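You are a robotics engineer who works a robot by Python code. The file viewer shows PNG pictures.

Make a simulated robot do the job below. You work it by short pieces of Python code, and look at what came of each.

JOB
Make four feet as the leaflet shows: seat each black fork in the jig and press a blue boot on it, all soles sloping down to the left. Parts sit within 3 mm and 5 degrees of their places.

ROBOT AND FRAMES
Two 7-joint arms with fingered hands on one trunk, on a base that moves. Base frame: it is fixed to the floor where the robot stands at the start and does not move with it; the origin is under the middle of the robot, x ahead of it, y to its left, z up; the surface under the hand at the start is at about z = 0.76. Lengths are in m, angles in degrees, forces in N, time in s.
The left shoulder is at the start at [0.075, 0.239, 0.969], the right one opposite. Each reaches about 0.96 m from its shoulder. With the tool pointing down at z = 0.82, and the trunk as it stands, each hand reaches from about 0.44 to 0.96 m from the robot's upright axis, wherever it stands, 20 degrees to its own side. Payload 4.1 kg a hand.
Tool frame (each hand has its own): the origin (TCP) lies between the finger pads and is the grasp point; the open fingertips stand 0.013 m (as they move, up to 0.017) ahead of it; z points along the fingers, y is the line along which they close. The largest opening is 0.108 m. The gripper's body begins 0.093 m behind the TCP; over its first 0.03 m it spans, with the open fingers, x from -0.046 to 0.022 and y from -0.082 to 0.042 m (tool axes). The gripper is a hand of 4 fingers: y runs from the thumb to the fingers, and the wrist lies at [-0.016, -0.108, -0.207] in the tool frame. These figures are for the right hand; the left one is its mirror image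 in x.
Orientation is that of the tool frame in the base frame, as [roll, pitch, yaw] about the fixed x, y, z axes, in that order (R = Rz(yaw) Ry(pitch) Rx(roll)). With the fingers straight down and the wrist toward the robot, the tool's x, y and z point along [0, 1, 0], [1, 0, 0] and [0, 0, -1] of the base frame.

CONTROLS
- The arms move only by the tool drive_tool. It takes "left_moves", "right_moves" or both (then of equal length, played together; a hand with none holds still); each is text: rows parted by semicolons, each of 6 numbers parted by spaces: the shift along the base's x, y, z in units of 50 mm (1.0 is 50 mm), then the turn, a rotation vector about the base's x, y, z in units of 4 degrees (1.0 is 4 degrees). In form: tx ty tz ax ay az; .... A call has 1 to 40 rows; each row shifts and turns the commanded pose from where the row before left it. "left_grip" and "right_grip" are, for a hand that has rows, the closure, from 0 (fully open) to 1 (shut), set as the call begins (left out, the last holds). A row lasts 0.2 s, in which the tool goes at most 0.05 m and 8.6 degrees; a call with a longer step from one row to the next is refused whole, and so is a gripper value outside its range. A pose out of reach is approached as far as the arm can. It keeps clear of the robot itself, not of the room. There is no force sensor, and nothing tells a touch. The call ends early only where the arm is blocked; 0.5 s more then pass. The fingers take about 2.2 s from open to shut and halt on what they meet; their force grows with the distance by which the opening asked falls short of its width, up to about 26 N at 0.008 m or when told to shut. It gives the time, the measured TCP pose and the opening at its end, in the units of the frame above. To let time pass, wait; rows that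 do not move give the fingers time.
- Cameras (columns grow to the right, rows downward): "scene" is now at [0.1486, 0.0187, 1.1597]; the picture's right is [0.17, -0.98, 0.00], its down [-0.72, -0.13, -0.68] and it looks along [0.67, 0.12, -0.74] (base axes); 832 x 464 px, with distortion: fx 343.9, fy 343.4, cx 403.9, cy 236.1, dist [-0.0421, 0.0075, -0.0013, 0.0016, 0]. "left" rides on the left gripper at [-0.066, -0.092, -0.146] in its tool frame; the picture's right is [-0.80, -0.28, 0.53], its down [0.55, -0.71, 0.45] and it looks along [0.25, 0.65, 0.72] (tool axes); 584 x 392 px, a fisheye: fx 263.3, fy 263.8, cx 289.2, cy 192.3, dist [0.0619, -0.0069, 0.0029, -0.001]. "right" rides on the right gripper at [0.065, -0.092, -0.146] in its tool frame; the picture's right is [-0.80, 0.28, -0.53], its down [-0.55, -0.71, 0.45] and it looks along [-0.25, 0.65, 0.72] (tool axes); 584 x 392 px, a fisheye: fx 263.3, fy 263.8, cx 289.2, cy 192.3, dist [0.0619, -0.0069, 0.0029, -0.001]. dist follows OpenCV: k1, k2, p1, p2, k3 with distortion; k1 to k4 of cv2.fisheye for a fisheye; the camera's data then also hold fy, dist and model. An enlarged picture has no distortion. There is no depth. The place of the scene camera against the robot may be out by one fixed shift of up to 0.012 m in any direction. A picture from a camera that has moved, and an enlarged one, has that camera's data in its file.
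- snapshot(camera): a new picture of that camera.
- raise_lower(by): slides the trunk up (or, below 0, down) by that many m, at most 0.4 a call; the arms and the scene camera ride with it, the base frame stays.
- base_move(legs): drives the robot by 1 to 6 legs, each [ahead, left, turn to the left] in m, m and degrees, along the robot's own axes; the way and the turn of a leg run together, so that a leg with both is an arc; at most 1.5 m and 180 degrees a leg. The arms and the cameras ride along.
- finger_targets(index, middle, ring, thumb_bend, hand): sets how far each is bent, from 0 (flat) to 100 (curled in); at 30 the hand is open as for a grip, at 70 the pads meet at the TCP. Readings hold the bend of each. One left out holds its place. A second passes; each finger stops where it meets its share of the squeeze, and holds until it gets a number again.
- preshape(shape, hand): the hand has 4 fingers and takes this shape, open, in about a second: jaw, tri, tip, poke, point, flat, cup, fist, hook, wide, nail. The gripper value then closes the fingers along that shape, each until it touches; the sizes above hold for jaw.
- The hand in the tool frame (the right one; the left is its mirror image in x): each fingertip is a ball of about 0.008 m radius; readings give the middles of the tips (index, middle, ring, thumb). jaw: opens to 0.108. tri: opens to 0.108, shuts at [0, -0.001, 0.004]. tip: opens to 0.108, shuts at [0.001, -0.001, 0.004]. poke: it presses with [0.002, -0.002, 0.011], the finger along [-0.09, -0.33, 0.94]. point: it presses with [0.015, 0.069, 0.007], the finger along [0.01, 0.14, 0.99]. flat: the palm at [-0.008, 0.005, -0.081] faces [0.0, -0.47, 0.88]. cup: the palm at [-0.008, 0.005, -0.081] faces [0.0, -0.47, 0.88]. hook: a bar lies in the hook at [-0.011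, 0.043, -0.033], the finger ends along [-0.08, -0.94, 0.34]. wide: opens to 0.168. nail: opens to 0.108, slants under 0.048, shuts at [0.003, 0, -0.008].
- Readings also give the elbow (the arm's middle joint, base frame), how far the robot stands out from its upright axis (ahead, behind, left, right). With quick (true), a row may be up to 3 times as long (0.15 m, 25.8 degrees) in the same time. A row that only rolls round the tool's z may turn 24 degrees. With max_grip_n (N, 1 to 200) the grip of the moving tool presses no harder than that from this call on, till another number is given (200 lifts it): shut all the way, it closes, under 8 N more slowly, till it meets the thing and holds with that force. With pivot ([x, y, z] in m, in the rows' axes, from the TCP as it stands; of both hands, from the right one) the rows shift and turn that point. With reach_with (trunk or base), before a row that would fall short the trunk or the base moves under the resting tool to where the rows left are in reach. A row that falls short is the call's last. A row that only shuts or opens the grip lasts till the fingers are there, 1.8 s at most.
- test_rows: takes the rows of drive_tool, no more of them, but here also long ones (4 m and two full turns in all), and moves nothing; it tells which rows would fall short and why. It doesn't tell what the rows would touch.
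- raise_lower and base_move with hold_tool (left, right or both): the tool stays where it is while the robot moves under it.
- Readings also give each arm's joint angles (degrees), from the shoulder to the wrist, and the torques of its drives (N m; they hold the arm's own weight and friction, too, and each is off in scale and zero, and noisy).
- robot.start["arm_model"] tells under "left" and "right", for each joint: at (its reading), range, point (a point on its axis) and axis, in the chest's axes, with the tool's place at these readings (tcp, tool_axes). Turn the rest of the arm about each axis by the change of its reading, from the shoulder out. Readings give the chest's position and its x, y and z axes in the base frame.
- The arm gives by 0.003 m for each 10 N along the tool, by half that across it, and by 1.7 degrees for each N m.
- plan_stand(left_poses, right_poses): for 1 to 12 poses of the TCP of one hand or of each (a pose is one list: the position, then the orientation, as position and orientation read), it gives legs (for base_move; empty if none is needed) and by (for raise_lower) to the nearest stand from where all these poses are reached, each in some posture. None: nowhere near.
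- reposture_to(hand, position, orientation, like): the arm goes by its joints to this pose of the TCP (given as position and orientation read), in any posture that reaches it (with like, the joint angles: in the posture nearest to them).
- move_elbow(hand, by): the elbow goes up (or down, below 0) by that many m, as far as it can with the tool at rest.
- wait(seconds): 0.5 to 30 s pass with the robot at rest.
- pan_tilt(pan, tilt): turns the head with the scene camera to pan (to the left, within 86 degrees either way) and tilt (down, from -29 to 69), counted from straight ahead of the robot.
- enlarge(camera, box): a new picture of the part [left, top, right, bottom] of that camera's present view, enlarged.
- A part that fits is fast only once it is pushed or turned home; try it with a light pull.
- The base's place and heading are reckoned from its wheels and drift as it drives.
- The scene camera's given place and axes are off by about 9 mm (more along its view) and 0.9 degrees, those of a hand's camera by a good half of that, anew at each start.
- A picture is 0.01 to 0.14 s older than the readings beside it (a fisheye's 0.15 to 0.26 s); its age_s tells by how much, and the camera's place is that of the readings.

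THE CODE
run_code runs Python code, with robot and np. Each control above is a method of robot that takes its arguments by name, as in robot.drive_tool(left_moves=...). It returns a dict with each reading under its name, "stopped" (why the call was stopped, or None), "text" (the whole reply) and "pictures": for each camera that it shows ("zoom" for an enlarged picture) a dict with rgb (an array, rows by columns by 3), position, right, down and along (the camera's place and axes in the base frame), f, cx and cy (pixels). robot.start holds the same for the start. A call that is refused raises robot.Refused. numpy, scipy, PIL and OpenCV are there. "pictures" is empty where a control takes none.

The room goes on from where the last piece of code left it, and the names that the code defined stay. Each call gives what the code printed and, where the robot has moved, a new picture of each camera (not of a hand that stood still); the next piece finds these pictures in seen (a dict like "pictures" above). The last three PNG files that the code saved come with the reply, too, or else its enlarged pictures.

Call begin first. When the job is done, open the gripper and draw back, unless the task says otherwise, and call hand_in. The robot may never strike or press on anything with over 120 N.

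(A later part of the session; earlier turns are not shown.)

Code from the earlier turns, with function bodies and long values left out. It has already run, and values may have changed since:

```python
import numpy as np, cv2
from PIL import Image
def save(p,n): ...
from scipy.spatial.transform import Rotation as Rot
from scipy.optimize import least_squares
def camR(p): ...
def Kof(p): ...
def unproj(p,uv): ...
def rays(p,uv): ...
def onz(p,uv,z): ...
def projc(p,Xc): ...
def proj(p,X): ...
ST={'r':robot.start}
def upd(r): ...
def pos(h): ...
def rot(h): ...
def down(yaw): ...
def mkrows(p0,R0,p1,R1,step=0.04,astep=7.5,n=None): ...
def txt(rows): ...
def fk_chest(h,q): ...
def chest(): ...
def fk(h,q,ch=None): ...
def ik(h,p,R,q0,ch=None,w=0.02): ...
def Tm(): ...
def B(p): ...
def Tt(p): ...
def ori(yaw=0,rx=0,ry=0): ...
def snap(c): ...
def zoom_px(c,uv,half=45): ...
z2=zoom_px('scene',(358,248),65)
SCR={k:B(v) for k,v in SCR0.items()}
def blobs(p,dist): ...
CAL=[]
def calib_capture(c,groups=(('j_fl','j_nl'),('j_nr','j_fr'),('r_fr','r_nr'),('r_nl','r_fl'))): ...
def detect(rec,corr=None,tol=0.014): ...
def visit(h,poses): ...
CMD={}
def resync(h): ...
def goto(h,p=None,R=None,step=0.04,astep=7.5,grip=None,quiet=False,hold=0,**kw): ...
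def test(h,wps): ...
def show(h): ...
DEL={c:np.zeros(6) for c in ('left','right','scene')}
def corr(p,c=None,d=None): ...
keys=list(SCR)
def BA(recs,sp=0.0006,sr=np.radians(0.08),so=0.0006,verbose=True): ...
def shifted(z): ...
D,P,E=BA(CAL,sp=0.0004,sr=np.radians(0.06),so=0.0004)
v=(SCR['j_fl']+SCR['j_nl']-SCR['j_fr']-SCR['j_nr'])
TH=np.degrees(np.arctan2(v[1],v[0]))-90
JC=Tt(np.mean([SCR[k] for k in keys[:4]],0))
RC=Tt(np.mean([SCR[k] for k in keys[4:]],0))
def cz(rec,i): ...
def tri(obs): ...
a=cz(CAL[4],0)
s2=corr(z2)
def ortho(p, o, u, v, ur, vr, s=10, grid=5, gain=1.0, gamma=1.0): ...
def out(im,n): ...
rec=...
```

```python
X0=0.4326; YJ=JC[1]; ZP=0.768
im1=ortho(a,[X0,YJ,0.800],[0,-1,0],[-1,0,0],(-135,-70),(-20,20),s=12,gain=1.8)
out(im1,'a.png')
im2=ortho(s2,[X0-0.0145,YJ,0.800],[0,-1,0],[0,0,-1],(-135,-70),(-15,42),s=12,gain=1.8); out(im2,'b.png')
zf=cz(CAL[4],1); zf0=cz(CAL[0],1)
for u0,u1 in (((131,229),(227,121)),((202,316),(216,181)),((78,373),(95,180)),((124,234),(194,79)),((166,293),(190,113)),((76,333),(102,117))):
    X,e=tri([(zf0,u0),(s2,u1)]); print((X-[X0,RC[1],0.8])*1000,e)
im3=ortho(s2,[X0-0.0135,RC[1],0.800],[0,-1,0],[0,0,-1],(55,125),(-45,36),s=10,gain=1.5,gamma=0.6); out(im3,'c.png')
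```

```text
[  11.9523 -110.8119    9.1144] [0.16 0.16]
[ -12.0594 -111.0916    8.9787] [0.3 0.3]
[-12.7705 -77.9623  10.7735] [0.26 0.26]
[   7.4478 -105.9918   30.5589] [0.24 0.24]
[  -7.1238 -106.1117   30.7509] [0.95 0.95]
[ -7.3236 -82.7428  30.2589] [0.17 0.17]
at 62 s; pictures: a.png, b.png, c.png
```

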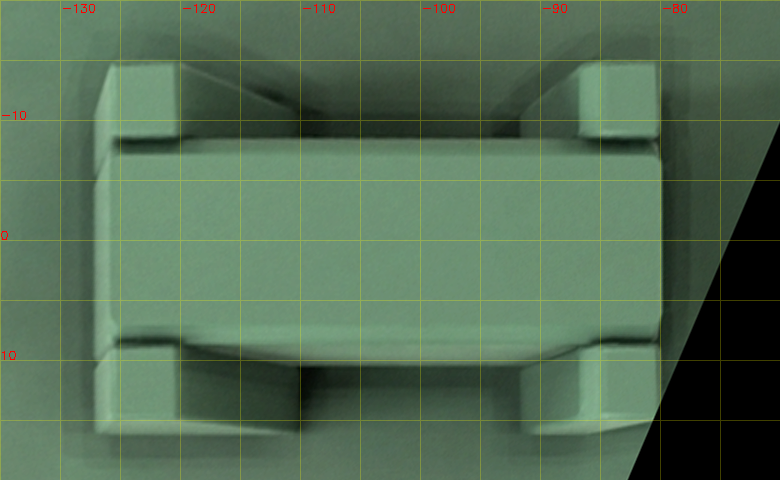

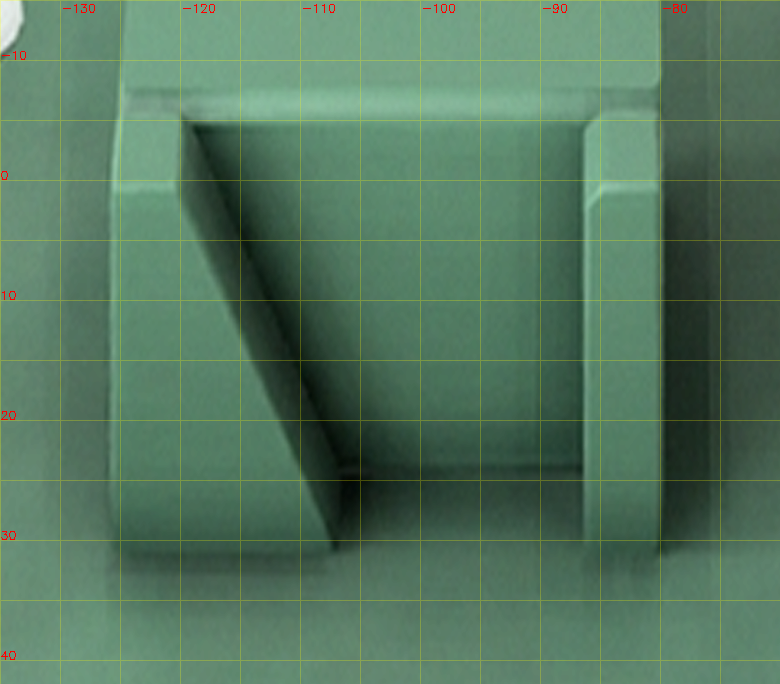

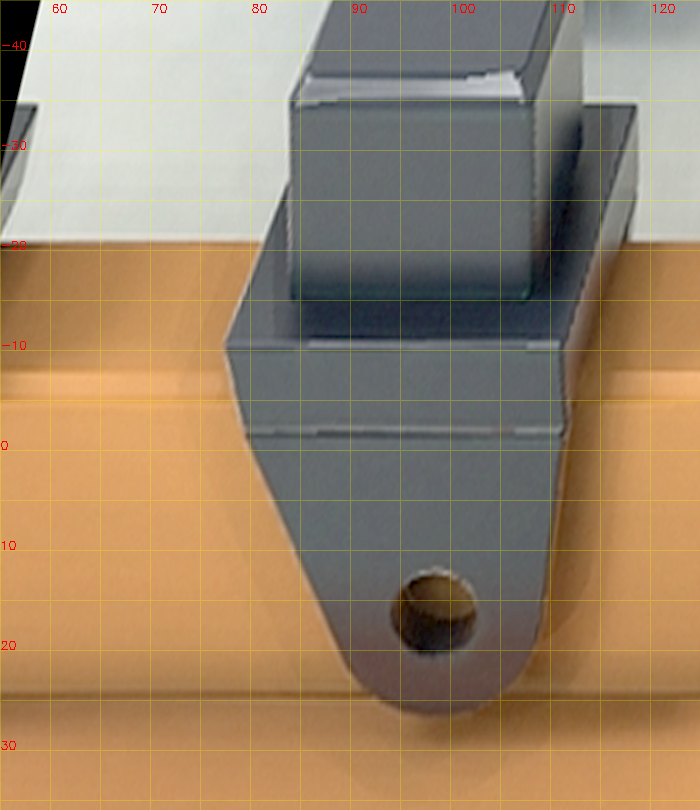

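```python
def zoomT(c,XT,rad=0.035,refine=None):
    s=corr(snap(c),c); X=B(XT); uv=proj(s,X)[0]; d=np.linalg.norm(X-s['position'])
    half=max(rad/d*s['f']*(1.8 if c=='scene' else 1.15),30 if c!='scene' else 55)
    z=zoom_px(c,uv,half); return corr(z,c,DEL[c]+(0 if refine is None else refine))
def screwcheck(c):
    rec=calib_capture(c); ob=detect(rec,corr=corr,tol=0.004); 
    q=corr(rec['snap'],c)
    for k,d in ob.items():
        r_=camR(q)@d; P=q['position']+r_*(SCR[k][2]-q['position'][2])/r_[2]; print(c,k,(Tt(P-SCR[k])*1000).round(1)[:2],end='; ')
    print()
    sp,sr,so=0.0005,np.radians(0.07),0.0004
    def f(e):
        q=corr(rec['snap'],c,DEL[c]+e); R=camR(q); o=[]
        for k,d in ob.items():
            v=(SCR[k]-q['position'])@R; o.append((v/np.linalg.norm(v)-d)/so)
        return np.concatenate(o+[e/np.r_[[sr]*3,[sp]*3]])
    rec['e']=least_squares(f,np.zeros(6),x_scale=0.001,loss='soft_l1',f_scale=2).x
    return rec['e']
eL=screwcheck('left'); eR=screwcheck('right'); eS=screwcheck('scene')
FY=[RC[1]-0.0944+0.063*i for i in range(4)]
zF=[zoomT('left',[X0,y,0.82],refine=eL) for y in FY]
out(np.vstack([np.hstack([ortho(zF[i],[X0,FY[i],0.8305],[0,-1,0],[-1,0,0],(-22,22),(-18,18),s=11,gain=1.5,gamma=0.6) for i in r_]) for r_ in ((3,2),(1,0))]),'a.png')
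SY=[YJ+0.103-0.0687*i for i in range(4)]
zS=[zoomT('right',[X0,y,0.79],refine=eR) for y in SY]
out(np.vstack([np.hstack([ortho(zS[i],[X0,SY[i],0.800],[0,-1,0],[-1,0,0],(-28,28),(-19,19),s=9,gain=2) for i in r_]) for r_ in ((0,1),(2,3))]),'b.png')
zS2=[zoomT('scene',[X0,y,0.79],refine=eS) for y in SY]
out(np.vstack([np.hstack([ortho(zS2[i],[X0,SY[i],0.800],[0,-1,0],[-1,0,0],(-28,28),(-19,19),s=9,gain=2) for i in r_]) for r_ in ((0,1),(2,3))]),'c.png')
```

```text
left r_nr [-0.2 -0.6]; left r_nl [-0.5 -0.8]; left r_fl [-0.6 -0.7]; 
right j_fl [-0.3  0.5]; right j_nr [-0.1 -0.2]; right j_fr [ 0.1 -0.2]; right r_fr [-0.3  0.3]; right r_nr [-0.7  0.2]; 
scene j_fl [ 0.1 -0. ]; scene j_nl [-0. -0.]; scene j_nr [-0.1  0. ]; scene r_fr [-0. -0.]; scene r_nr [ 0.1 -0.1]; scene r_nl [0.1 0. ];
at 62 s; pictures: a.png, b.png, c.png
```

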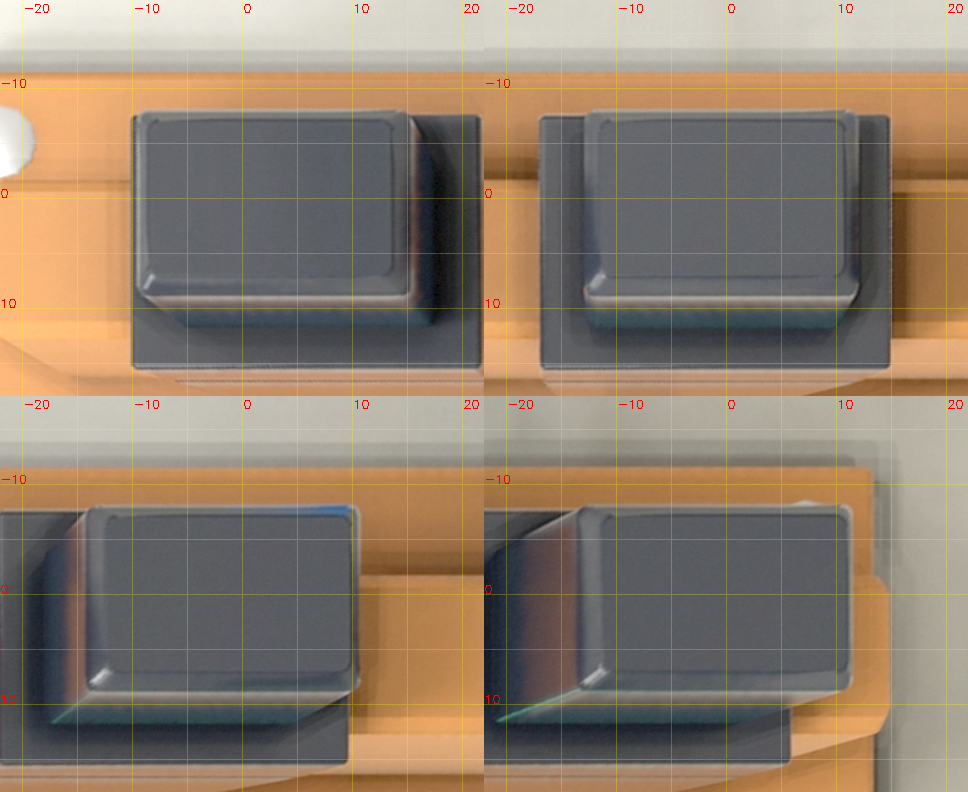

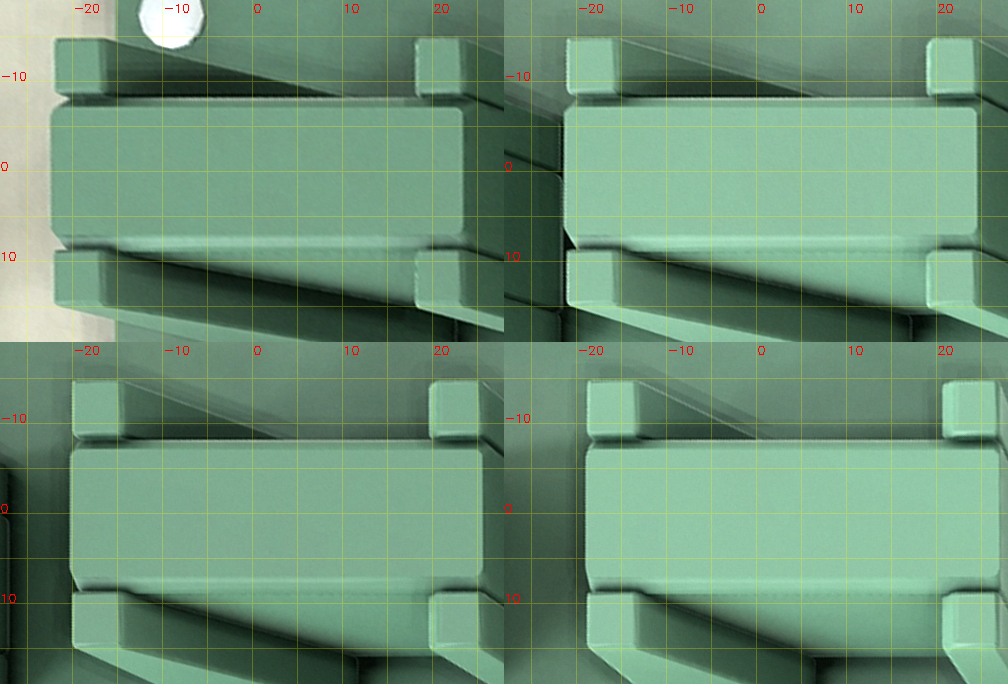

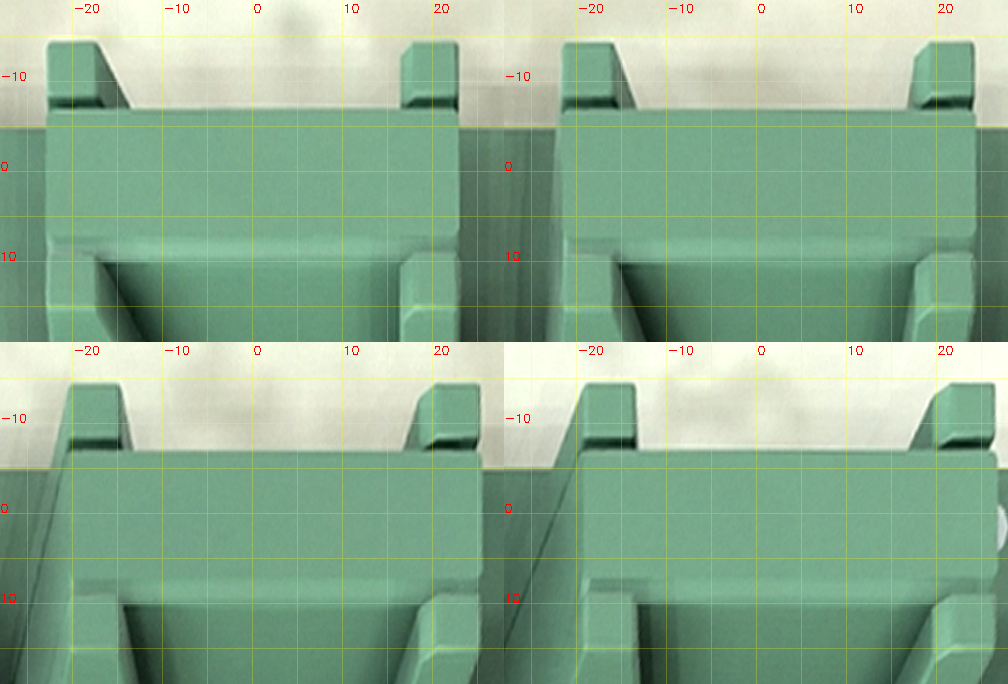

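```python
FY=[0.1571,0.2216,0.2838,0.3438]
SY=[YJ+0.1048-0.07*i for i in range(4)]
zz=[zoomT('scene',[X0,y,0.80],refine=eS,rad=0.045) for y in FY]
out(np.hstack([ortho(zz[i],[X0-0.0125,FY[i],0.800],[0,-1,0],[0,0,-1],(-22,22),(-40,32),s=6,gain=1.5,gamma=0.6) for i in (3,2,1,0)]),'a.png')
r=upd(robot.preshape(shape='tri',hand='left'))
print(r['left_width'],r['left_bend'],r['left_fingertips'])
for g in (0.4,0.6,0.7,0.8,0.85,0.92):
    r=goto('left',grip=g,quiet=True,hold=2); print(g,r['left_width'],r['left_bend'],r['left_fingertips'])
    if g==0.85:
        zh=zoomT('left',Tt(pos('left')),rad=0.04); save(zh,'b.png')
        zh2=zoomT('scene',Tt(pos('left')),rad=0.06); save(zh2,'c.png'); tips85=np.array(r['left_fingertips']); tipsB=pos('left')+rot('left').apply(tips85)
r=goto('left',grip=0.55,quiet=True,hold=2)
```

```text
0.1054 [30.0, 30.0, 93.0, 31.0] [[-0.0095, 0.0611, 0.0041], [0.0098, 0.0622, 0.004], [0.0267, -0.0067, -0.0575], [0.0066, -0.0614, 0.002]]
0.4 0.0654 [46.0, 46.0, 95.0, 46.0] [[-0.0084, 0.04, 0.005], [0.0101, 0.0405, 0.0048], [0.0275, -0.0069, -0.0593], [0.0042, -0.0403, 0.003]]
0.6 0.0435 [54.0, 54.0, 95.0, 53.0] [[-0.0093, 0.0287, 0.0039], [0.0105, 0.0288, 0.0047], [0.027, -0.0081, -0.0602], [0.0018, -0.0297, 0.003]]
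0.7 0.0309 [58.0, 58.0, 95.0, 59.0] [[-0.0086, 0.0237, 0.0033], [0.0102, 0.0237, 0.004], [0.027, -0.0081, -0.0602], [0.0019, -0.025, 0.0027]]
0.8 0.0209 [62.0, 62.0, 95.0, 63.0] [[-0.0092, 0.0193, 0.0042], [0.0101, 0.0187, 0.0042], [0.0267, -0.0085, -0.0589], [0.0007, -0.0191, 0.0032]]
0.85 0.015 [64.0, 63.0, 95.0, 65.0] [[-0.0092, 0.0143, 0.0045], [0.0102, 0.0159, 0.0046], [0.0265, -0.0084, -0.0603], [-0.0002, -0.0156, 0.0029]]
0.92 0.0097 [67.0, 67.0, 95.0, 66.0] [[-0.0089, 0.0122, 0.0041], [0.0099, 0.0119, 0.0038], [0.0269, -0.0075, -0.0588], [0.0003, -0.0121, 0.003]]
at 73 s; pictures: scene, left, a.png, b.png, c.png
```

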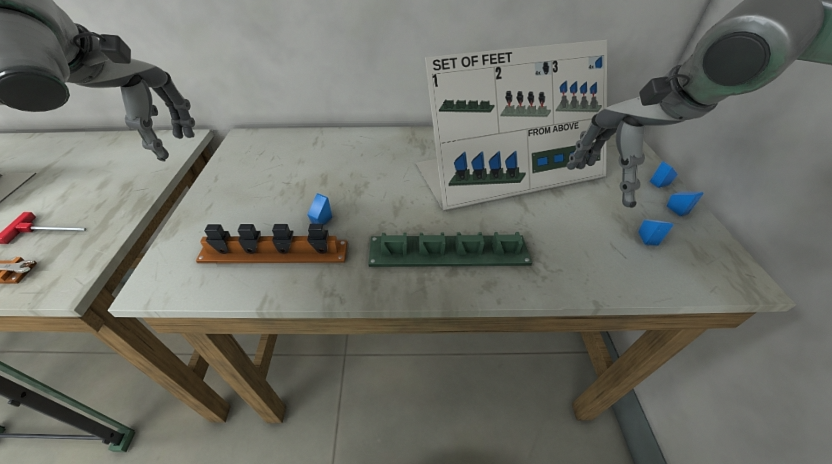

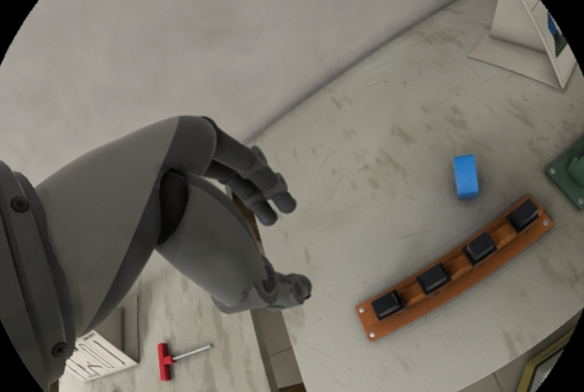

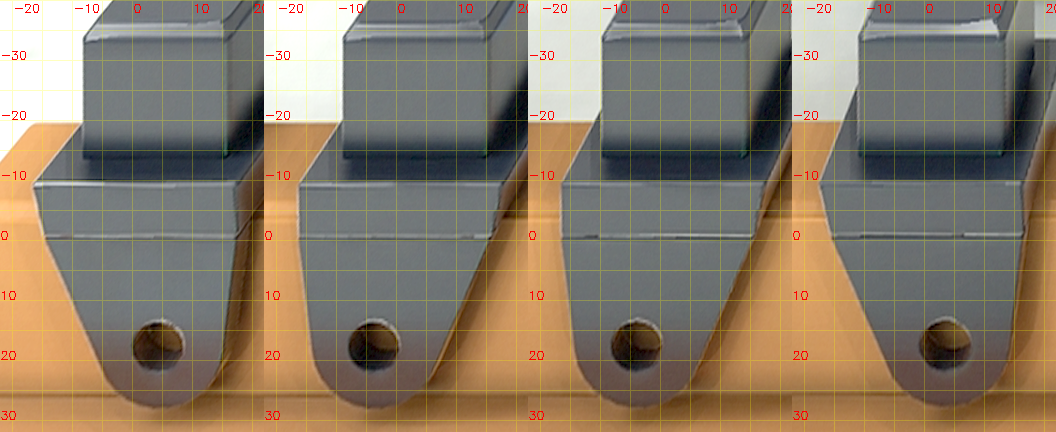

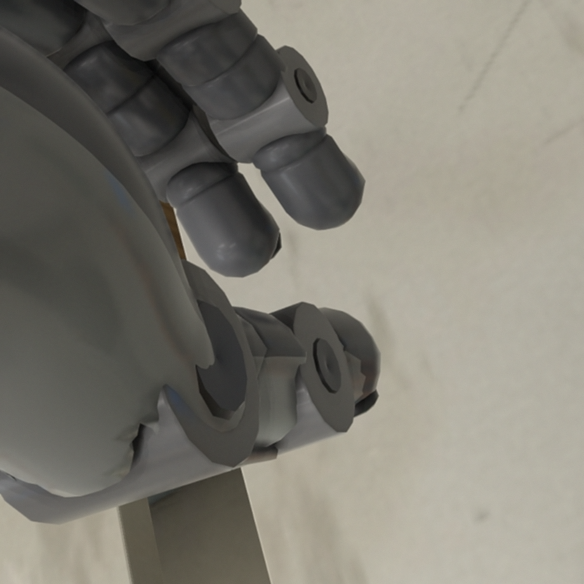

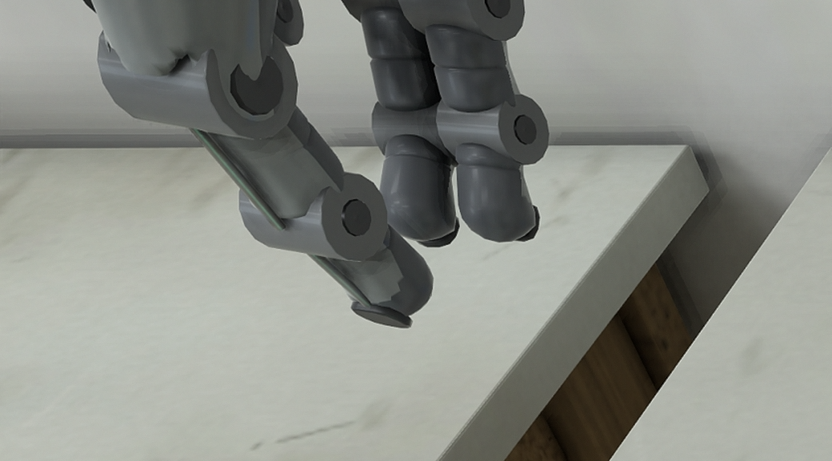

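```python
def drawtips(p,tipsB,im=None):
    im=np.asarray(p['rgb']).astype(np.uint8).copy() if im is None else im
    for t in tipsB:
        v=t-p['position']; d=np.linalg.norm(v); v/=d; a1=np.cross(v,[0,0,1]); a1/=np.linalg.norm(a1); a2=np.cross(v,a1)
        th=np.linspace(0,2*np.pi,60)[:,None]; uv=proj(p,t+0.008*(np.cos(th)*a1+np.sin(th)*a2))
        cv2.polylines(im,[np.round(uv*16).astype(np.int32)],True,(255,255,0),1,cv2.LINE_AA,4)
    return im
out(drawtips(zh,tipsB),'a.png'); out(drawtips(zh2,tipsB),'b.png')
q=np.array(ST['r']['left_joint angles'])
for sgn in (-1,1):
  q=np.array(ST['r']['left_joint angles'])
  for yw in range(0,181,30):
    q,e,m,el=ik('left',B([X0,0.25,0.90]),ori(sgn*yw),q); print(sgn*yw,q.round(0),round(e,3),round(m),Tt(el).round(2))
  q,e,m,el=ik('left',B([X0,0.25,0.825]),ori(sgn*yw),q); print(sgn*yw,q.round(0),round(e,3),round(m),Tt(el).round(2))
print(test('left',[(B([X0,0.25,0.90]),ori(-y)) for y in (0,45,90,135,180)]+[(B([X0,0.25,0.825]),ori(180))]))
```

```text
0 [ 71.  79. -72. 136.  52. -72.  82.] 0.0 8 [0.15 0.56 1.12]
-30 [ 56.  80. -52. 131.  68. -60.  41.] 0.0 13 [0.12 0.58 1.08]
-60 [ 55.  78. -46. 122.  95. -58.  -4.] 0.0 22 [0.13 0.57 1.08]
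-90 [ 60.  72. -45. 109. 116. -72. -42.] 0.0 35 [0.17 0.55 1.07]
-120 [ 73.  67. -59.  97. 129. -86. -74.] 0.0 29 [0.21 0.51 1.11]
-150 [  87.   61.  -77.   89.  136.  -97. -103.] 0.0 18 [0.24 0.47 1.15]
-180 [  97.   55.  -92.   88.  135. -104. -130.] 0.0 11 [0.27 0.42 1.19]
-180 [  89.   53.  -91.   88.  128.  -99. -130.] 0.0 16 [0.28 0.42 1.14]
0 [ 71.  79. -72. 136.  52. -72.  82.] 0.0 8 [0.15 0.56 1.12]
30 [ 91.  73. -93. 136.  57. -86. 117.] 0.0 8 [0.19 0.51 1.18]
60 [ 106.   63. -107.  130.   76.  -92.  146.] 0.0 14 [0.23 0.45 1.24]
90 [ 116.   53. -118.  118.   99.  -90.  166.] 0.0 6 [0.24 0.38 1.28]
120 [ 128.   37. -138.  103.  130.  -78.  172.] 0.0 0 [0.25 0.27 1.33]
150 [ 125.   31. -147.   84.  156.  -85.  172.] 0.298 0 [0.27 0.24 1.31]
180 [ 116.   36. -147.   67.  164.  -96.  172.] 1.21 0 [0.29 0.28 1.26]
180 [ 110.   34. -147.   68.  164.  -88.  172.] 1.171 0 [0.3  0.29 1.22]
every row is in reach
left fingertips at the last pose, as now bent (base frame): [[0.317, 0.357, 0.822], [0.322, 0.339, 0.823], [0.364, 0.332, 0.886], [0.382, 0.362, 0.824]]
at 73 s; pictures: scene, a.png, b.png
```

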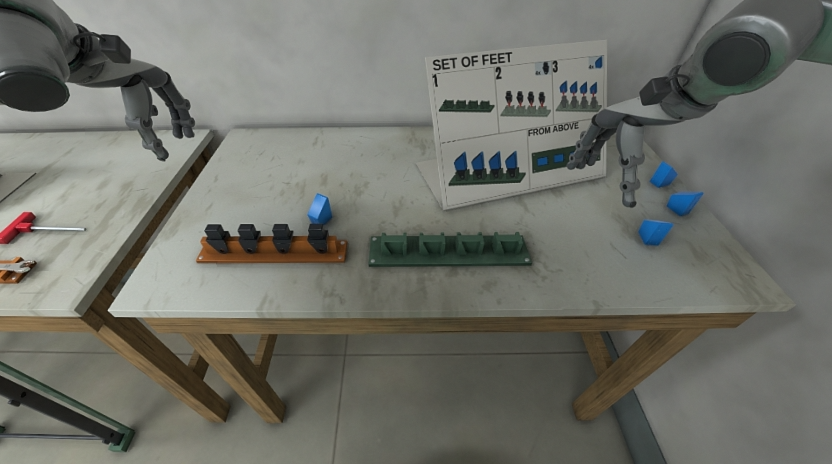

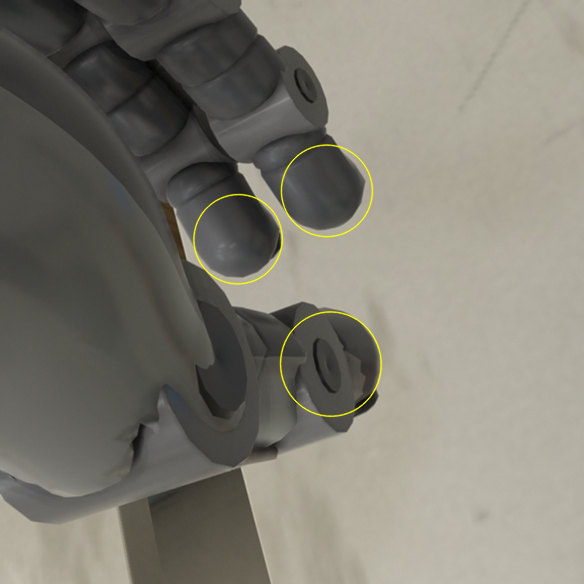

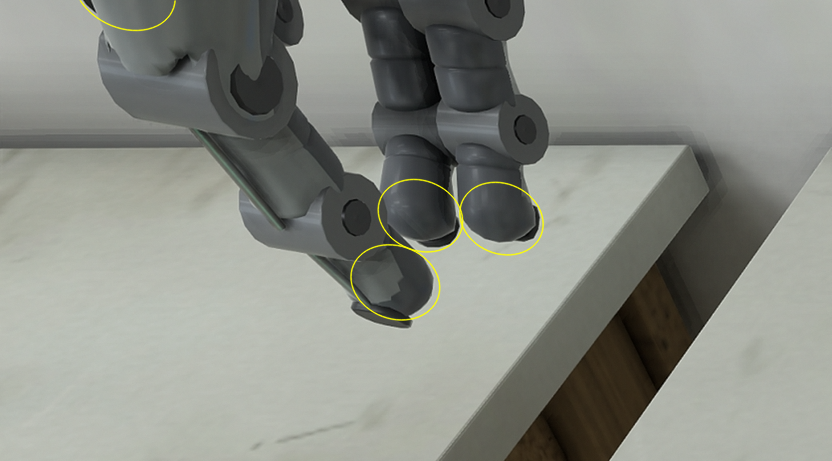

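```python
def rerr(h,R): return Tt((rot(h)*R.inv()).as_rotvec(degrees=True))
def servo(h,pT,R,tol=0.0005,n=4,gain=0.8,step=0.02,first=True,quiet=False):
    pB=B(pT)
    if first: goto(h,pB+OFF[h],R,step=step,quiet=True,hold=1)
    for i in range(n):
        e=pB-pos(h); er=(R*rot(h).inv()).as_rotvec()
        if np.abs(Tt(e)).max()<tol and np.degrees(np.abs(er)).max()<0.35: break
        goto(h,CMD[h][0]+gain*e,Rot.from_rotvec(0.6*er)*CMD[h][1],quiet=True,hold=1)
    OFF[h]=CMD[h][0]-pB
    if not quiet: print(h,'at',Tt(pos(h)),'err',(Tt(pos(h)-pB)*1000).round(1),rerr(h,R).round(2),'off',(Tt(OFF[h])*1000).round(1),'w',ST['r'][h+'_width'],'J',ST['r'][h+'_joint angles'])
OFF={'left':np.zeros(3),'right':np.zeros(3)}
print(test('right',[(B([0.47,-0.38,0.92]),ori(15,0,0))]))
goto('right',B([0.47,-0.38,0.92]),ori(15,0,0),grip=0.7)
print(test('left',[(B([X0,FY[0],0.89]),ori()),(B([X0,FY[0],0.825]),ori()),(B([X0,FY[0],0.88]),ori()),(B([X0,SY[3],0.88]),ori()),(B([X0,SY[3],0.824]),ori())]))
goto('left',B([X0,FY[0],0.90]),ori(),grip=0.6)
servo('left',[X0,FY[0]+0.0000,0.855],ori())
z=zoomT('left',[X0,FY[0],0.83],rad=0.04); save(z,'a.png')
```

```text
every row is in reach
right fingertips at the last pose, as now bent (base frame): [[0.601, -0.205, 0.917], [0.612, -0.221, 0.917], [0.621, -0.236, 0.921], [0.504, -0.28, 0.919]]
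right t 74.0 T [ 0.4671 -0.3809  0.9236] rxyz [ 0.    0.   14.95] err [-2.9 -0.9  3.6] w 0.0438 J [70.5, 89.7, -68.1, 97.6, -86.1, 50.3, -169.2] elbT [ 0.08 -0.59  1.15]
every row is in reach
left fingertips at the last pose, as now bent (base frame): [[0.5, -0.067, 0.821], [0.495, -0.049, 0.822], [0.453, -0.042, 0.885], [0.435, -0.072, 0.823]]
left t 75.9 T [0.4313 0.1592 0.9009] rxyz [ 0.2   0.1  -0.05] err [-1.3  2.1  0.9] w 0.0427 J [87.1, 67.9, -86.8, 136.6, 52.2, -75.7, 96.3] elbT [0.22 0.5  1.16]
left at [0.4357 0.1584 0.8559] err [3.1 1.3 0.9] [ 0.2  -0.2  -0.15] off [ 3.  -1.4 -2.6] w 0.0427 J [82.6, 65.5, -90.0, 135.1, 44.6, -74.5, 98.6]
at 80 s; pictures: scene, right, left, a.png
```

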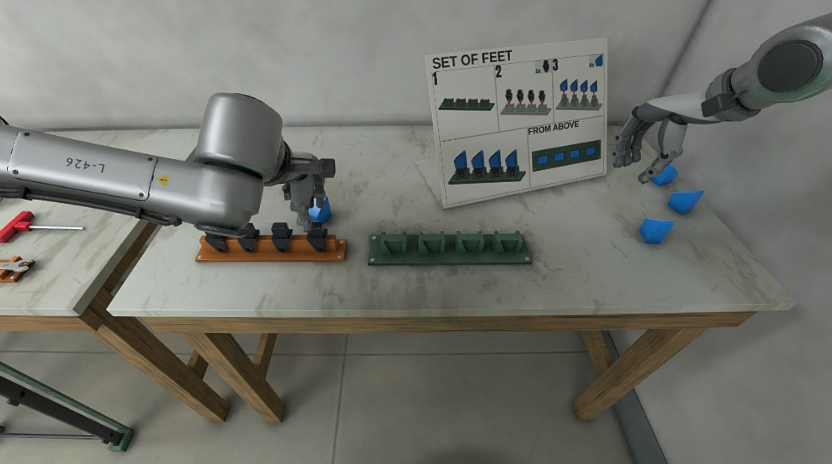

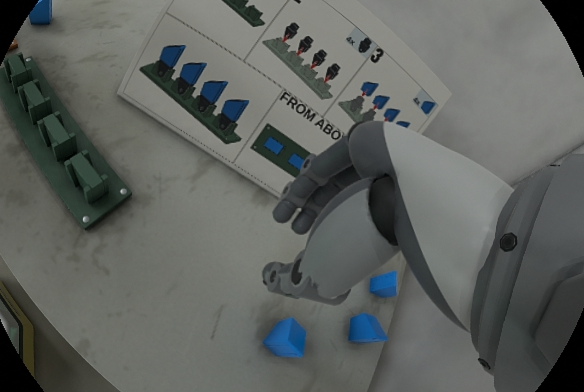

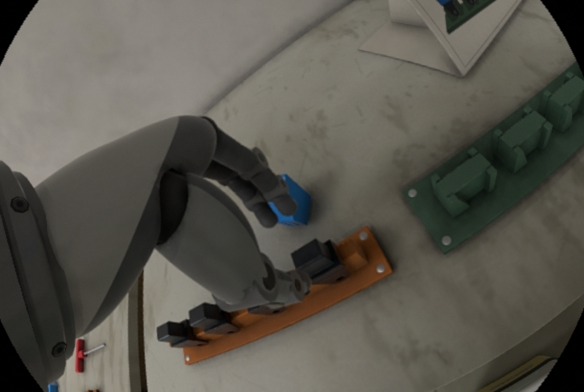

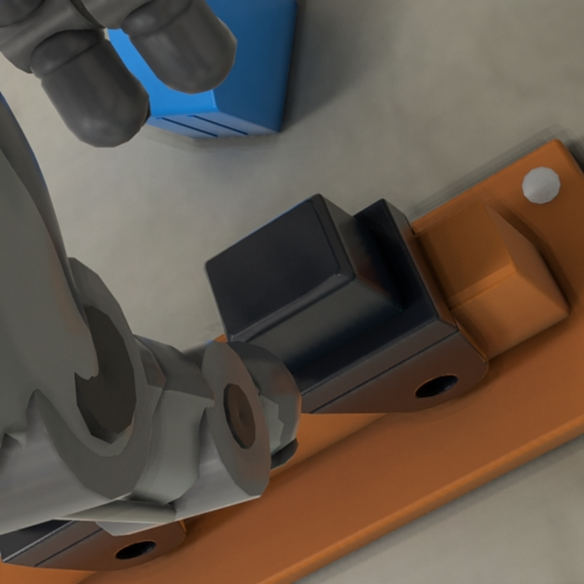

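```python
def rel(h,d,hold=1,n=1):
    goto(h,CMD[h][0]+B(np.array(d)/1000),quiet=True,hold=hold,step=max(1e-6,np.linalg.norm(d)/1000/n*1.001))
ref=np.array([X0,FY[0],0.855])
def lg(s): print(s,'t',ST['r']['t'],'cmd',((Tt(CMD['left'][0])-ref)*1000).round(1),'meas',((Tt(pos('left'))-ref)*1000).round(1),rerr('left',ori()).round(1),ST['r']['chest position'],ST['r']['left_joint angles'])
upd(robot.wait(seconds=1)); lg('wait')
rel('left',[0,0,0]); lg('0')
rel('left',[0,0,0]); lg('0')
for i in range(5): rel('left',[-1,0,0]); lg('-x')
for i in range(4): rel('left',[1,0,0]); lg('+x')
for i in range(3): rel('left',[0,-1,0]); lg('-y')
for i in range(3): rel('left',[0,1,0]); lg('+y')
```

```text
wait t 80.9 cmd [ 3.  -1.4 -2.6] meas [2.8 1.2 0.5] [ 0.2 -0.2 -0.2] [-0.1403, -0.0368, 1.0661] [82.6, 65.5, -90.1, 135.1, 44.5, -74.5, 98.7]
0 t 81.4 cmd [ 3.  -1.4 -2.6] meas [2.8 1.2 0.5] [ 0.2 -0.2 -0.2] [-0.1403, -0.0368, 1.0661] [82.6, 65.5, -90.1, 135.1, 44.5, -74.5, 98.7]
0 t 81.9 cmd [ 3.  -1.4 -2.6] meas [2.8 1.2 0.5] [ 0.2 -0.2 -0.2] [-0.1403, -0.0368, 1.0661] [82.6, 65.5, -90.1, 135.1, 44.5, -74.5, 98.7]
-x t 82.5 cmd [ 2.  -1.4 -2.6] meas [ 2.1  1.  -0.5] [ 0.2 -0.2 -0.2] [-0.1403, -0.0368, 1.0661] [82.5, 65.4, -90.1, 135.1, 44.4, -74.5, 98.8]
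-x t 83.0 cmd [ 1.  -1.4 -2.6] meas [-0.2  1.2 -1. ] [ 0.2 -0.2 -0.2] [-0.1404, -0.0368, 1.0661] [82.3, 65.5, -90.1, 135.4, 44.1, -74.7, 99.0]
-x t 83.9 cmd [-0.  -1.4 -2.6] meas [-0.8 -0.5 -1.5] [ 0.3 -0.2 -0.2] [-0.1403, -0.0368, 1.0661] [82.4, 65.5, -90.1, 135.6, 44.2, -74.9, 99.1]
-x t 84.4 cmd [-1.  -1.4 -2.6] meas [-1.9  0.9 -0.1] [ 0.2 -0.2 -0.2] [-0.1404, -0.0368, 1.0661] [82.4, 65.6, -90.0, 135.8, 44.2, -74.9, 99.1]
-x t 84.9 cmd [-2.  -1.4 -2.6] meas [-2.5  0.7  0.1] [ 0.2 -0.2 -0.2] [-0.1403, -0.0368, 1.0661] [82.3, 65.7, -90.0, 136.1, 44.2, -75.0, 99.2]
+x t 85.4 cmd [-1.  -1.4 -2.6] meas [-1.2  0.2 -1. ] [ 0.2 -0.2 -0.2] [-0.1403, -0.0368, 1.0661] [82.4, 65.6, -90.0, 135.9, 44.3, -75.0, 99.1]
+x t 86.1 cmd [-0.  -1.4 -2.6] meas [-1.   0.  -1.4] [ 0.2 -0.2 -0.2] [-0.1403, -0.0368, 1.0661] [82.4, 65.4, -90.0, 135.4, 44.3, -74.8, 98.9]
+x t 86.6 cmd [ 1.  -1.4 -2.6] meas [-0.5 -1.7 -2. ] [ 0.2 -0.2 -0.2] [-0.1403, -0.0368, 1.0661] [82.3, 65.3, -90.0, 135.4, 44.2, -74.9, 99.0]
+x t 87.1 cmd [ 2.  -1.4 -2.6] meas [ 1.2 -1.5 -1.3] [ 0.2 -0.2 -0.2] [-0.1403, -0.0368, 1.0661] [82.3, 65.3, -89.9, 135.1, 44.4, -74.7, 98.7]
-y t 87.6 cmd [ 2.  -2.4 -2.6] meas [ 2.4 -1.8 -1.5] [ 0.2 -0.2 -0.2] [-0.1403, -0.0368, 1.0661] [82.4, 65.2, -89.9, 135.1, 44.4, -74.8, 98.8]
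-y t 88.2 cmd [ 2.  -3.4 -2.6] meas [ 3.  -3.2 -1. ] [ 0.2 -0.2 -0.1] [-0.1403, -0.0369, 1.0661] [82.4, 64.9, -89.8, 135.0, 44.5, -75.0, 99.0]
-y t 88.7 cmd [ 2.  -4.4 -2.6] meas [ 2.8 -3.3 -1.4] [ 0.2 -0.2 -0.3] [-0.1403, -0.0368, 1.0661] [82.4, 64.9, -89.8, 135.0, 44.4, -75.0, 99.0]
+y t 89.2 cmd [ 2.  -3.4 -2.6] meas [ 2.7 -3.  -1.2] [ 0.2 -0.2 -0.3] [-0.1403, -0.0368, 1.0661] [82.4, 64.9, -89.8, 135.0, 44.4, -75.0, 99.0]
+y t 89.7 cmd [ 2.  -2.4 -2.6] meas [ 1.  -1.3 -0.5] [ 0.2 -0.2 -0.3] [-0.1404, -0.0367, 1.0661] [82.4, 65.1, -89.8, 135.1, 44.4, -74.9, 98.8]
+y t 90.2 cmd [ 2.  -1.4 -2.6] meas [ 1.7 -0.9 -0.2] [ 0.2 -0.2 -0.3] [-0.1404, -0.0367, 1.0661] [82.3, 65.4, -89.8, 135.2, 44.5, -74.8, 98.7]
at 90 s; pictures: scene
```

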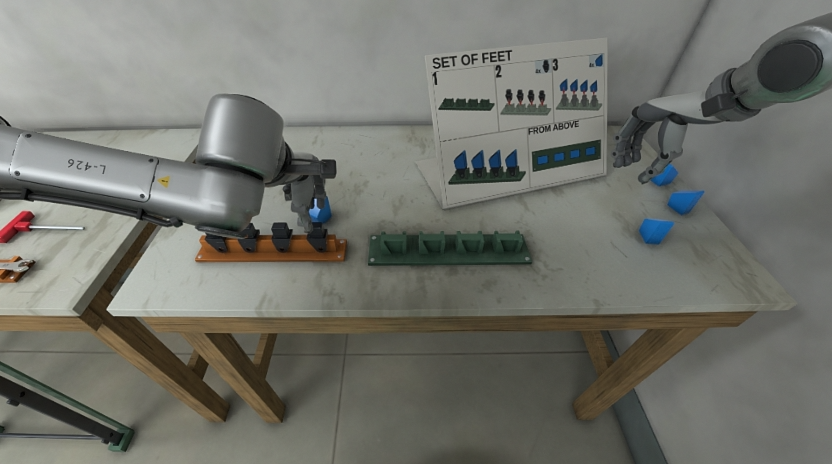

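```python
from scipy.spatial import ConvexHull
from scipy.ndimage import map_coordinates, gaussian_filter
def boxv(x0,x1,y0,y1,z0,z1): return np.array([[x,y,z] for x in(x0,x1) for y in(y0,y1) for z in(z0,z1)],float)
def loop(P): P=np.asarray(P,float); return [(P[i],P[(i+1)%len(P)]) for i in range(len(P))]
def chain(P): P=np.asarray(P,float); return [(P[i],P[i+1]) for i in range(len(P)-1)]
def fork_model(xo=12.3,xi=8.9,ys=17.1,yt=-16.6,ysb=14.85,ytb=-17.0,zs=9.3,hy=-4.1,hz=-17.5,lr=10.5,hr=4.3,px=8.5,py=12.0,zt=30.2,ch=1.2):
    E=[]; C=[]
    def tang(P,s):
        d=np.array([P[0]-hy,P[1]-hz]); return np.arctan2(d[1],d[0])+s*np.arccos(lr/np.linalg.norm(d))
    a0=tang((ysb,0),-1); a1=tang((ytb,0),1)-2*np.pi
    arc=[(hy+lr*np.cos(t),hz+lr*np.sin(t)) for t in np.linspace(a0,a1,13)]
    prof=[(ysb,0)]+arc+[(ytb,0)]
    for s in(-1,1):
        E+=chain([(s*xo,ys,zs)]+[(s*xo,y,z) for y,z in prof]+[(s*xo,yt,zs)])
        E+=chain([(s*xi,y,z) for y,z in prof])
        E+=loop([(s*xo,hy+hr*np.cos(t),hz+hr*np.sin(t)) for t in np.linspace(0,2*np.pi,12,endpoint=False)])
        C.append(np.array([(s*x,y,z) for x in(xi,xo) for y,z in prof]))
    E+=loop([(-xo,ys,zs),(-xo,yt,zs),(xo,yt,zs),(xo,ys,zs)])
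    E+=chain([(-xi,ysb,0),(xi,ysb,0)])+chain([(-xi,ytb,0),(xi,ytb,0)])
    C.append(np.array([(x,y,z) for x in(-xo,xo) for y,z in((ys,zs),(yt,zs),(ysb,0),(ytb,0))]))
    pv=np.vstack([[(sx*(px-a),sy*(py-b),z) for sx in(-1,1) for sy in(-1,1) for a,b in((0,1),(0.3,0.3),(1,0))] for z in(zs,zt-ch)]+[[(sx*(px-ch),sy*(py-ch),zt) for sx in(-1,1) for sy in(-1,1)]])
    C.append(pv)
    return {'E':[(np.array(a)/1000,np.array(b)/1000) for a,b in E],'C':[c/1000 for c in C],'S':[pv/1000]}
def seat_model():
    # origin = fork origin when seated (post axis, web top)
    c=-2.0; E=[]; C=[boxv(-8.4,8.4,c-23,c+23,-32,0)]
    for s in(-1,1):
        E+=chain([(s*14.8,c+23,-32),(s*14.8,c+23,-0.3),(s*14.8,c+17.2,-0.3),(s*14.8,c+4,-32)])+chain([(s*14.8,c-17,-32),(s*14.8,c-17,-2)])+chain([(s*14.8,c-18,-0.3),(s*14.8,c-23,-0.3),(s*14.8,c-23,-32)])
        C.append(np.array([(s*x,c+y,z) for x in(8.4,14.8) for y,z in((23,-32),(23,-.3),(17.2,-.3),(4,-32))])); C.append(boxv(s*8.4,s*14.8,c-23,c-17,-32,-.3))
    wv=np.vstack([boxv(-8.4,8.4,c-23,c+23,-32,-1.3),boxv(-7.1,7.1,c-23,c+23,-32,0)]); C[0]=wv
    return {'E':[(np.array(a)/1000,np.array(b)/1000) for a,b in E],'C':[x/1000 for x in C],'S':[wv/1000]}
def place(V,pose): return pose[0]+pose[1].apply(V)       # pose in T frame
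def planes(V): return ConvexHull(V).equations
def occluded(P,o,eqs,eps=0.0002):
    occ=np.zeros(len(P),bool); D=o-P
    for eq in eqs:
        a=P@eq[:,:3].T+eq[:,3]+eps; b=D@eq[:,:3].T
        with np.errstate(divide='ignore',invalid='ignore'): t=-a/b
        t0=np.where(b<0,t,0).max(1).clip(0); t1=np.where(b>0,t,1).min(1).clip(None,1)
        occ|=(t0<t1)
    return occ
_sph=np.array([[np.cos(a)*np.cos(b),np.sin(a)*np.cos(b),np.sin(b)] for a in np.arange(8)*np.pi/4 for b in(-.7,0,.7)]+[[0,0,1],[0,0,-1]])
def hand_occ(h):
    tp=np.array(ST['r'][h+'_fingertips']); m=1 if h=='left' else -1; O=[]
    def cap(a,ra,b,rb): O.append(Tt(pos(h)+rot(h).apply(np.vstack([a+ra*_sph,b+rb*_sph]))))
    for t in tp[:3]:
        if t[2]>-0.02: cap(t,0.0085,t+[0,0.012,-0.02],0.011); cap(t+[0,0.012,-0.02],0.011,np.array([t[0],0.045,-0.07]),0.014)
    t=tp[3]; cap(t,0.009,t+[m*0.002,-0.018,-0.014],0.014); cap(t+[m*0.002,-0.018,-0.014],0.014,np.array([m*0.012,-0.055,-0.06]),0.024); cap(np.array([m*0.012,-0.055,-0.06]),0.024,np.array([m*0.012,-0.03,-0.11]),0.035)
    return O
def samples(model,pose,o,ds=0.0012):
    segs=list(model['E']); ol=pose[1].inv().apply(o-pose[0])
    for V in model['S']:
        H=ConvexHull(V); fr=(H.equations[:,:3]@ol+H.equations[:,3])>0
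        for i,(s,nb) in enumerate(zip(H.simplices,H.neighbors)):
            if fr[i]:
                for j in range(3):
                    if not fr[nb[j]]: a,b=np.delete(s,j); segs.append((V[a],V[b]))
    P=[];Dd=[];I=[]
    for i,(a,b) in enumerate(segs):
        L=np.linalg.norm(b-a)
        if L<0.0006: continue
        n=max(1,int(L/ds)); t=(np.arange(n)+.5)/n; P.append(a+t[:,None]*(b-a)); Dd.append(np.tile((b-a)/L,(n,1))); I+= [i]*n
    return np.vstack(P),np.vstack(Dd),np.array(I)
def prep(p):
    if 'g' not in p: p['g']=gaussian_filter((np.asarray(p['rgb']).astype(np.float32)/255)**0.55*255,(0.9,0.9,0))
    return p['g']
def projT(p,X): return proj(p,B(X))
def match(p,model,pose,occ,rng,thr=1.5):
    o=Tt(p['position']); P,Dd,I=samples(model,pose,o); W=place(P,pose)
    v=~occluded(W,o,[planes(place(c,pose)) for c in model['C']]+occ)
    uv=projT(p,W); H,Wd=p['rgb'].shape[:2]; v&=(uv[:,0]>6)&(uv[:,0]<Wd-6)&(uv[:,1]>6)&(uv[:,1]<H-6)
    if v.sum()==0: return None
    P,Dd,uv,W=P[v],Dd[v],uv[v],W[v]; t=projT(p,W+pose[1].apply(Dd)*0.001)-uv; t/=np.linalg.norm(t,axis=1)[:,None]; n=np.c_[-t[:,1],t[:,0]]
    sc=p['f']/np.dot(B(pose[0])-p['position'],p['along'])/1000   # px per mm
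    R=max(2.5,rng*sc); s=np.arange(-R-1,R+1.01,0.5); g=prep(p); prof=0
    for k in(-2,-1,0,1,2):
        Q=uv[:,None,:]+s[None,:,None]*n[:,None,:]+k*t[:,None,:]*max(1,0.3*sc)
        prof=prof+np.stack([map_coordinates(g[...,c],[Q[...,1],Q[...,0]],order=1,mode='nearest') for c in range(3)],-1)/5
    gr=np.linalg.norm(prof[:,2:]-prof[:,:-2],axis=-1); s=s[1:-1]
    pk=np.zeros_like(gr,bool); pk[:,1:-1]=(gr[:,1:-1]>=gr[:,2:])&(gr[:,1:-1]>gr[:,:-2])
    score=np.where(pk,np.sqrt(gr)*np.exp(-0.5*(s/R*1.3)**2),0); j=score.argmax(1).clip(1,len(s)-2); ii=np.arange(len(j))
    a,b,c=gr[ii,j-1],gr[ii,j],gr[ii,j+1]; off=s[j]+0.5*(0.5*(a-c)/np.minimum(a-2*b+c,-1e-6)).clip(-1,1)
    ok=(score.max(1)>0)&(b>thr)
    return dict(P=P[ok],n=n[ok],q=(uv+off[:,None]*n)[ok],w=np.minimum(b[ok]/8,1),sc=sc,p=p)
def dpose(pose,x): return (pose[0]+x[:3]/1000, Rot.from_rotvec(x[3:],degrees=True)*pose[1])
def fit(views,model,pose,occ=(),rngs=(2.5,1.8,1.2,0.8,0.6),prior=(3,3,3,3,3,3),verbose=True):
    occ=[planes(o) for o in occ]; x=np.zeros(6); prior=np.array(prior,float)
    for rng in rngs:
        M=[m for m in (match(p,model,dpose(pose,x),occ,rng) for p in views) if m is not None and len(m['P'])]
        def f(x):
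            ps=dpose(pose,x); return np.concatenate([((projT(m['p'],place(m['P'],ps))-m['q'])*m['n']).sum(1)/m['sc']*m['w']/0.25 for m in M]+[x/prior*2])
        s=least_squares(f,x,loss='cauchy',f_scale=max(1,rng*1.3),diff_step=None,x_scale=1); x=s.x
    ps=dpose(pose,x); sd=np.sqrt(np.diag(np.linalg.inv(s.jac.T@s.jac)))*2.5
    if verbose: print('fit dx',x.round(2),'sd',sd.round(2),'n',[len(m['P']) for m in M],'rms',round(float(np.sqrt(np.mean(np.minimum(s.fun**2,9)))*0.25),2))
    return ps
def overlay(p,items,occ=(),gamma=0.65):
    im=((np.asarray(p['rgb'])/255)**gamma*255).astype(np.uint8); o=Tt(p['position'])
    eq=[planes(x) for x in occ]+[planes(place(c,ps)) for m,ps in items for c in m['C']]
    for k,(m,ps) in enumerate(items):
        P,_,_=samples(m,ps,o,0.0008); W=place(P,ps); W=W[~occluded(W,o,eq)]
        if len(W):
            for u in projT(p,W):
                if np.abs(u).max()<5000: cv2.circle(im,(int(u[0]*16),int(u[1]*16)),10,[(255,255,0),(255,0,255),(0,255,255)][k%3],-1,cv2.LINE_AA,4)
    return im
FM=fork_model(); SM=seat_model(); I3=Rot.identity(); Z180=Rot.from_euler('z',180,degrees=True)
ZW=0.8002
FP=[(np.array([X0,FY[i],ZW]),Z180 if i in(1,2) else I3) for i in range(4)]
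BAR=boxv(X0-0.0084,X0+0.0084,RC[1]-0.12,RC[1]+0.12,0.768,0.8)
for i in range(4): FP[i]=fit([zF[i],zz[i]]+([s2,zf,zf0] if i==0 else []),FM,FP[i],occ=[BAR])
SP=[(np.array([X0,SY[i],ZW]),I3) for i in range(4)]
for i in range(4): fit([zS[i],zS2[i]],SM,SP[i])
out(overlay(zz[1],[(FM,FP[1])],[BAR]),'a.png'); out(overlay(zS[3],[(SM,SP[3])]),'b.png');out(overlay(z,[(FM,FP[0])],[BAR]+hand_occ('left')),'c.png')
```

```text
fit dx [-0.11  0.43  0.12  0.64  0.27 -0.21] sd [0.04 0.05 0.12 0.22 0.13 0.2 ] n [265, 276, 282, 180, 269] rms 0.25
fit dx [-0.21 -0.39 -0.16 -0.16  0.01 -0.03] sd [0.06 0.07 0.15 0.28 0.19 0.27] n [275, 272] rms 0.23
fit dx [-0.29 -0.56  0.04  0.37  0.11  0.24] sd [0.07 0.08 0.16 0.28 0.22 0.33] n [260, 279] rms 0.24
fit dx [-0.4  -0.37  0.55 -0.14 -0.06  0.03] sd [0.08 0.08 0.18 0.29 0.23 0.28] n [264, 275] rms 0.23
fit dx [ 0.11  0.26 -0.42 -0.48  0.05 -0.26] sd [0.1  0.08 0.14 0.31 0.33 0.14] n [255, 259] rms 0.19
fit dx [ 0.01  0.18 -0.38 -0.45 -0.07 -0.32] sd [0.1  0.1  0.12 0.3  0.32 0.13] n [251, 265] rms 0.18
fit dx [-0.03  0.32 -0.21 -0.56 -0.02 -0.51] sd [0.12 0.1  0.14 0.34 0.38 0.16] n [260, 263] rms 0.19
fit dx [-0.04  0.27 -0.21 -0.25 -0.06 -0.5 ] sd [0.15 0.1  0.16 0.31 0.43 0.21] n [269, 242] rms 0.2
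at 90 s; pictures: a.png, b.png, c.png
```

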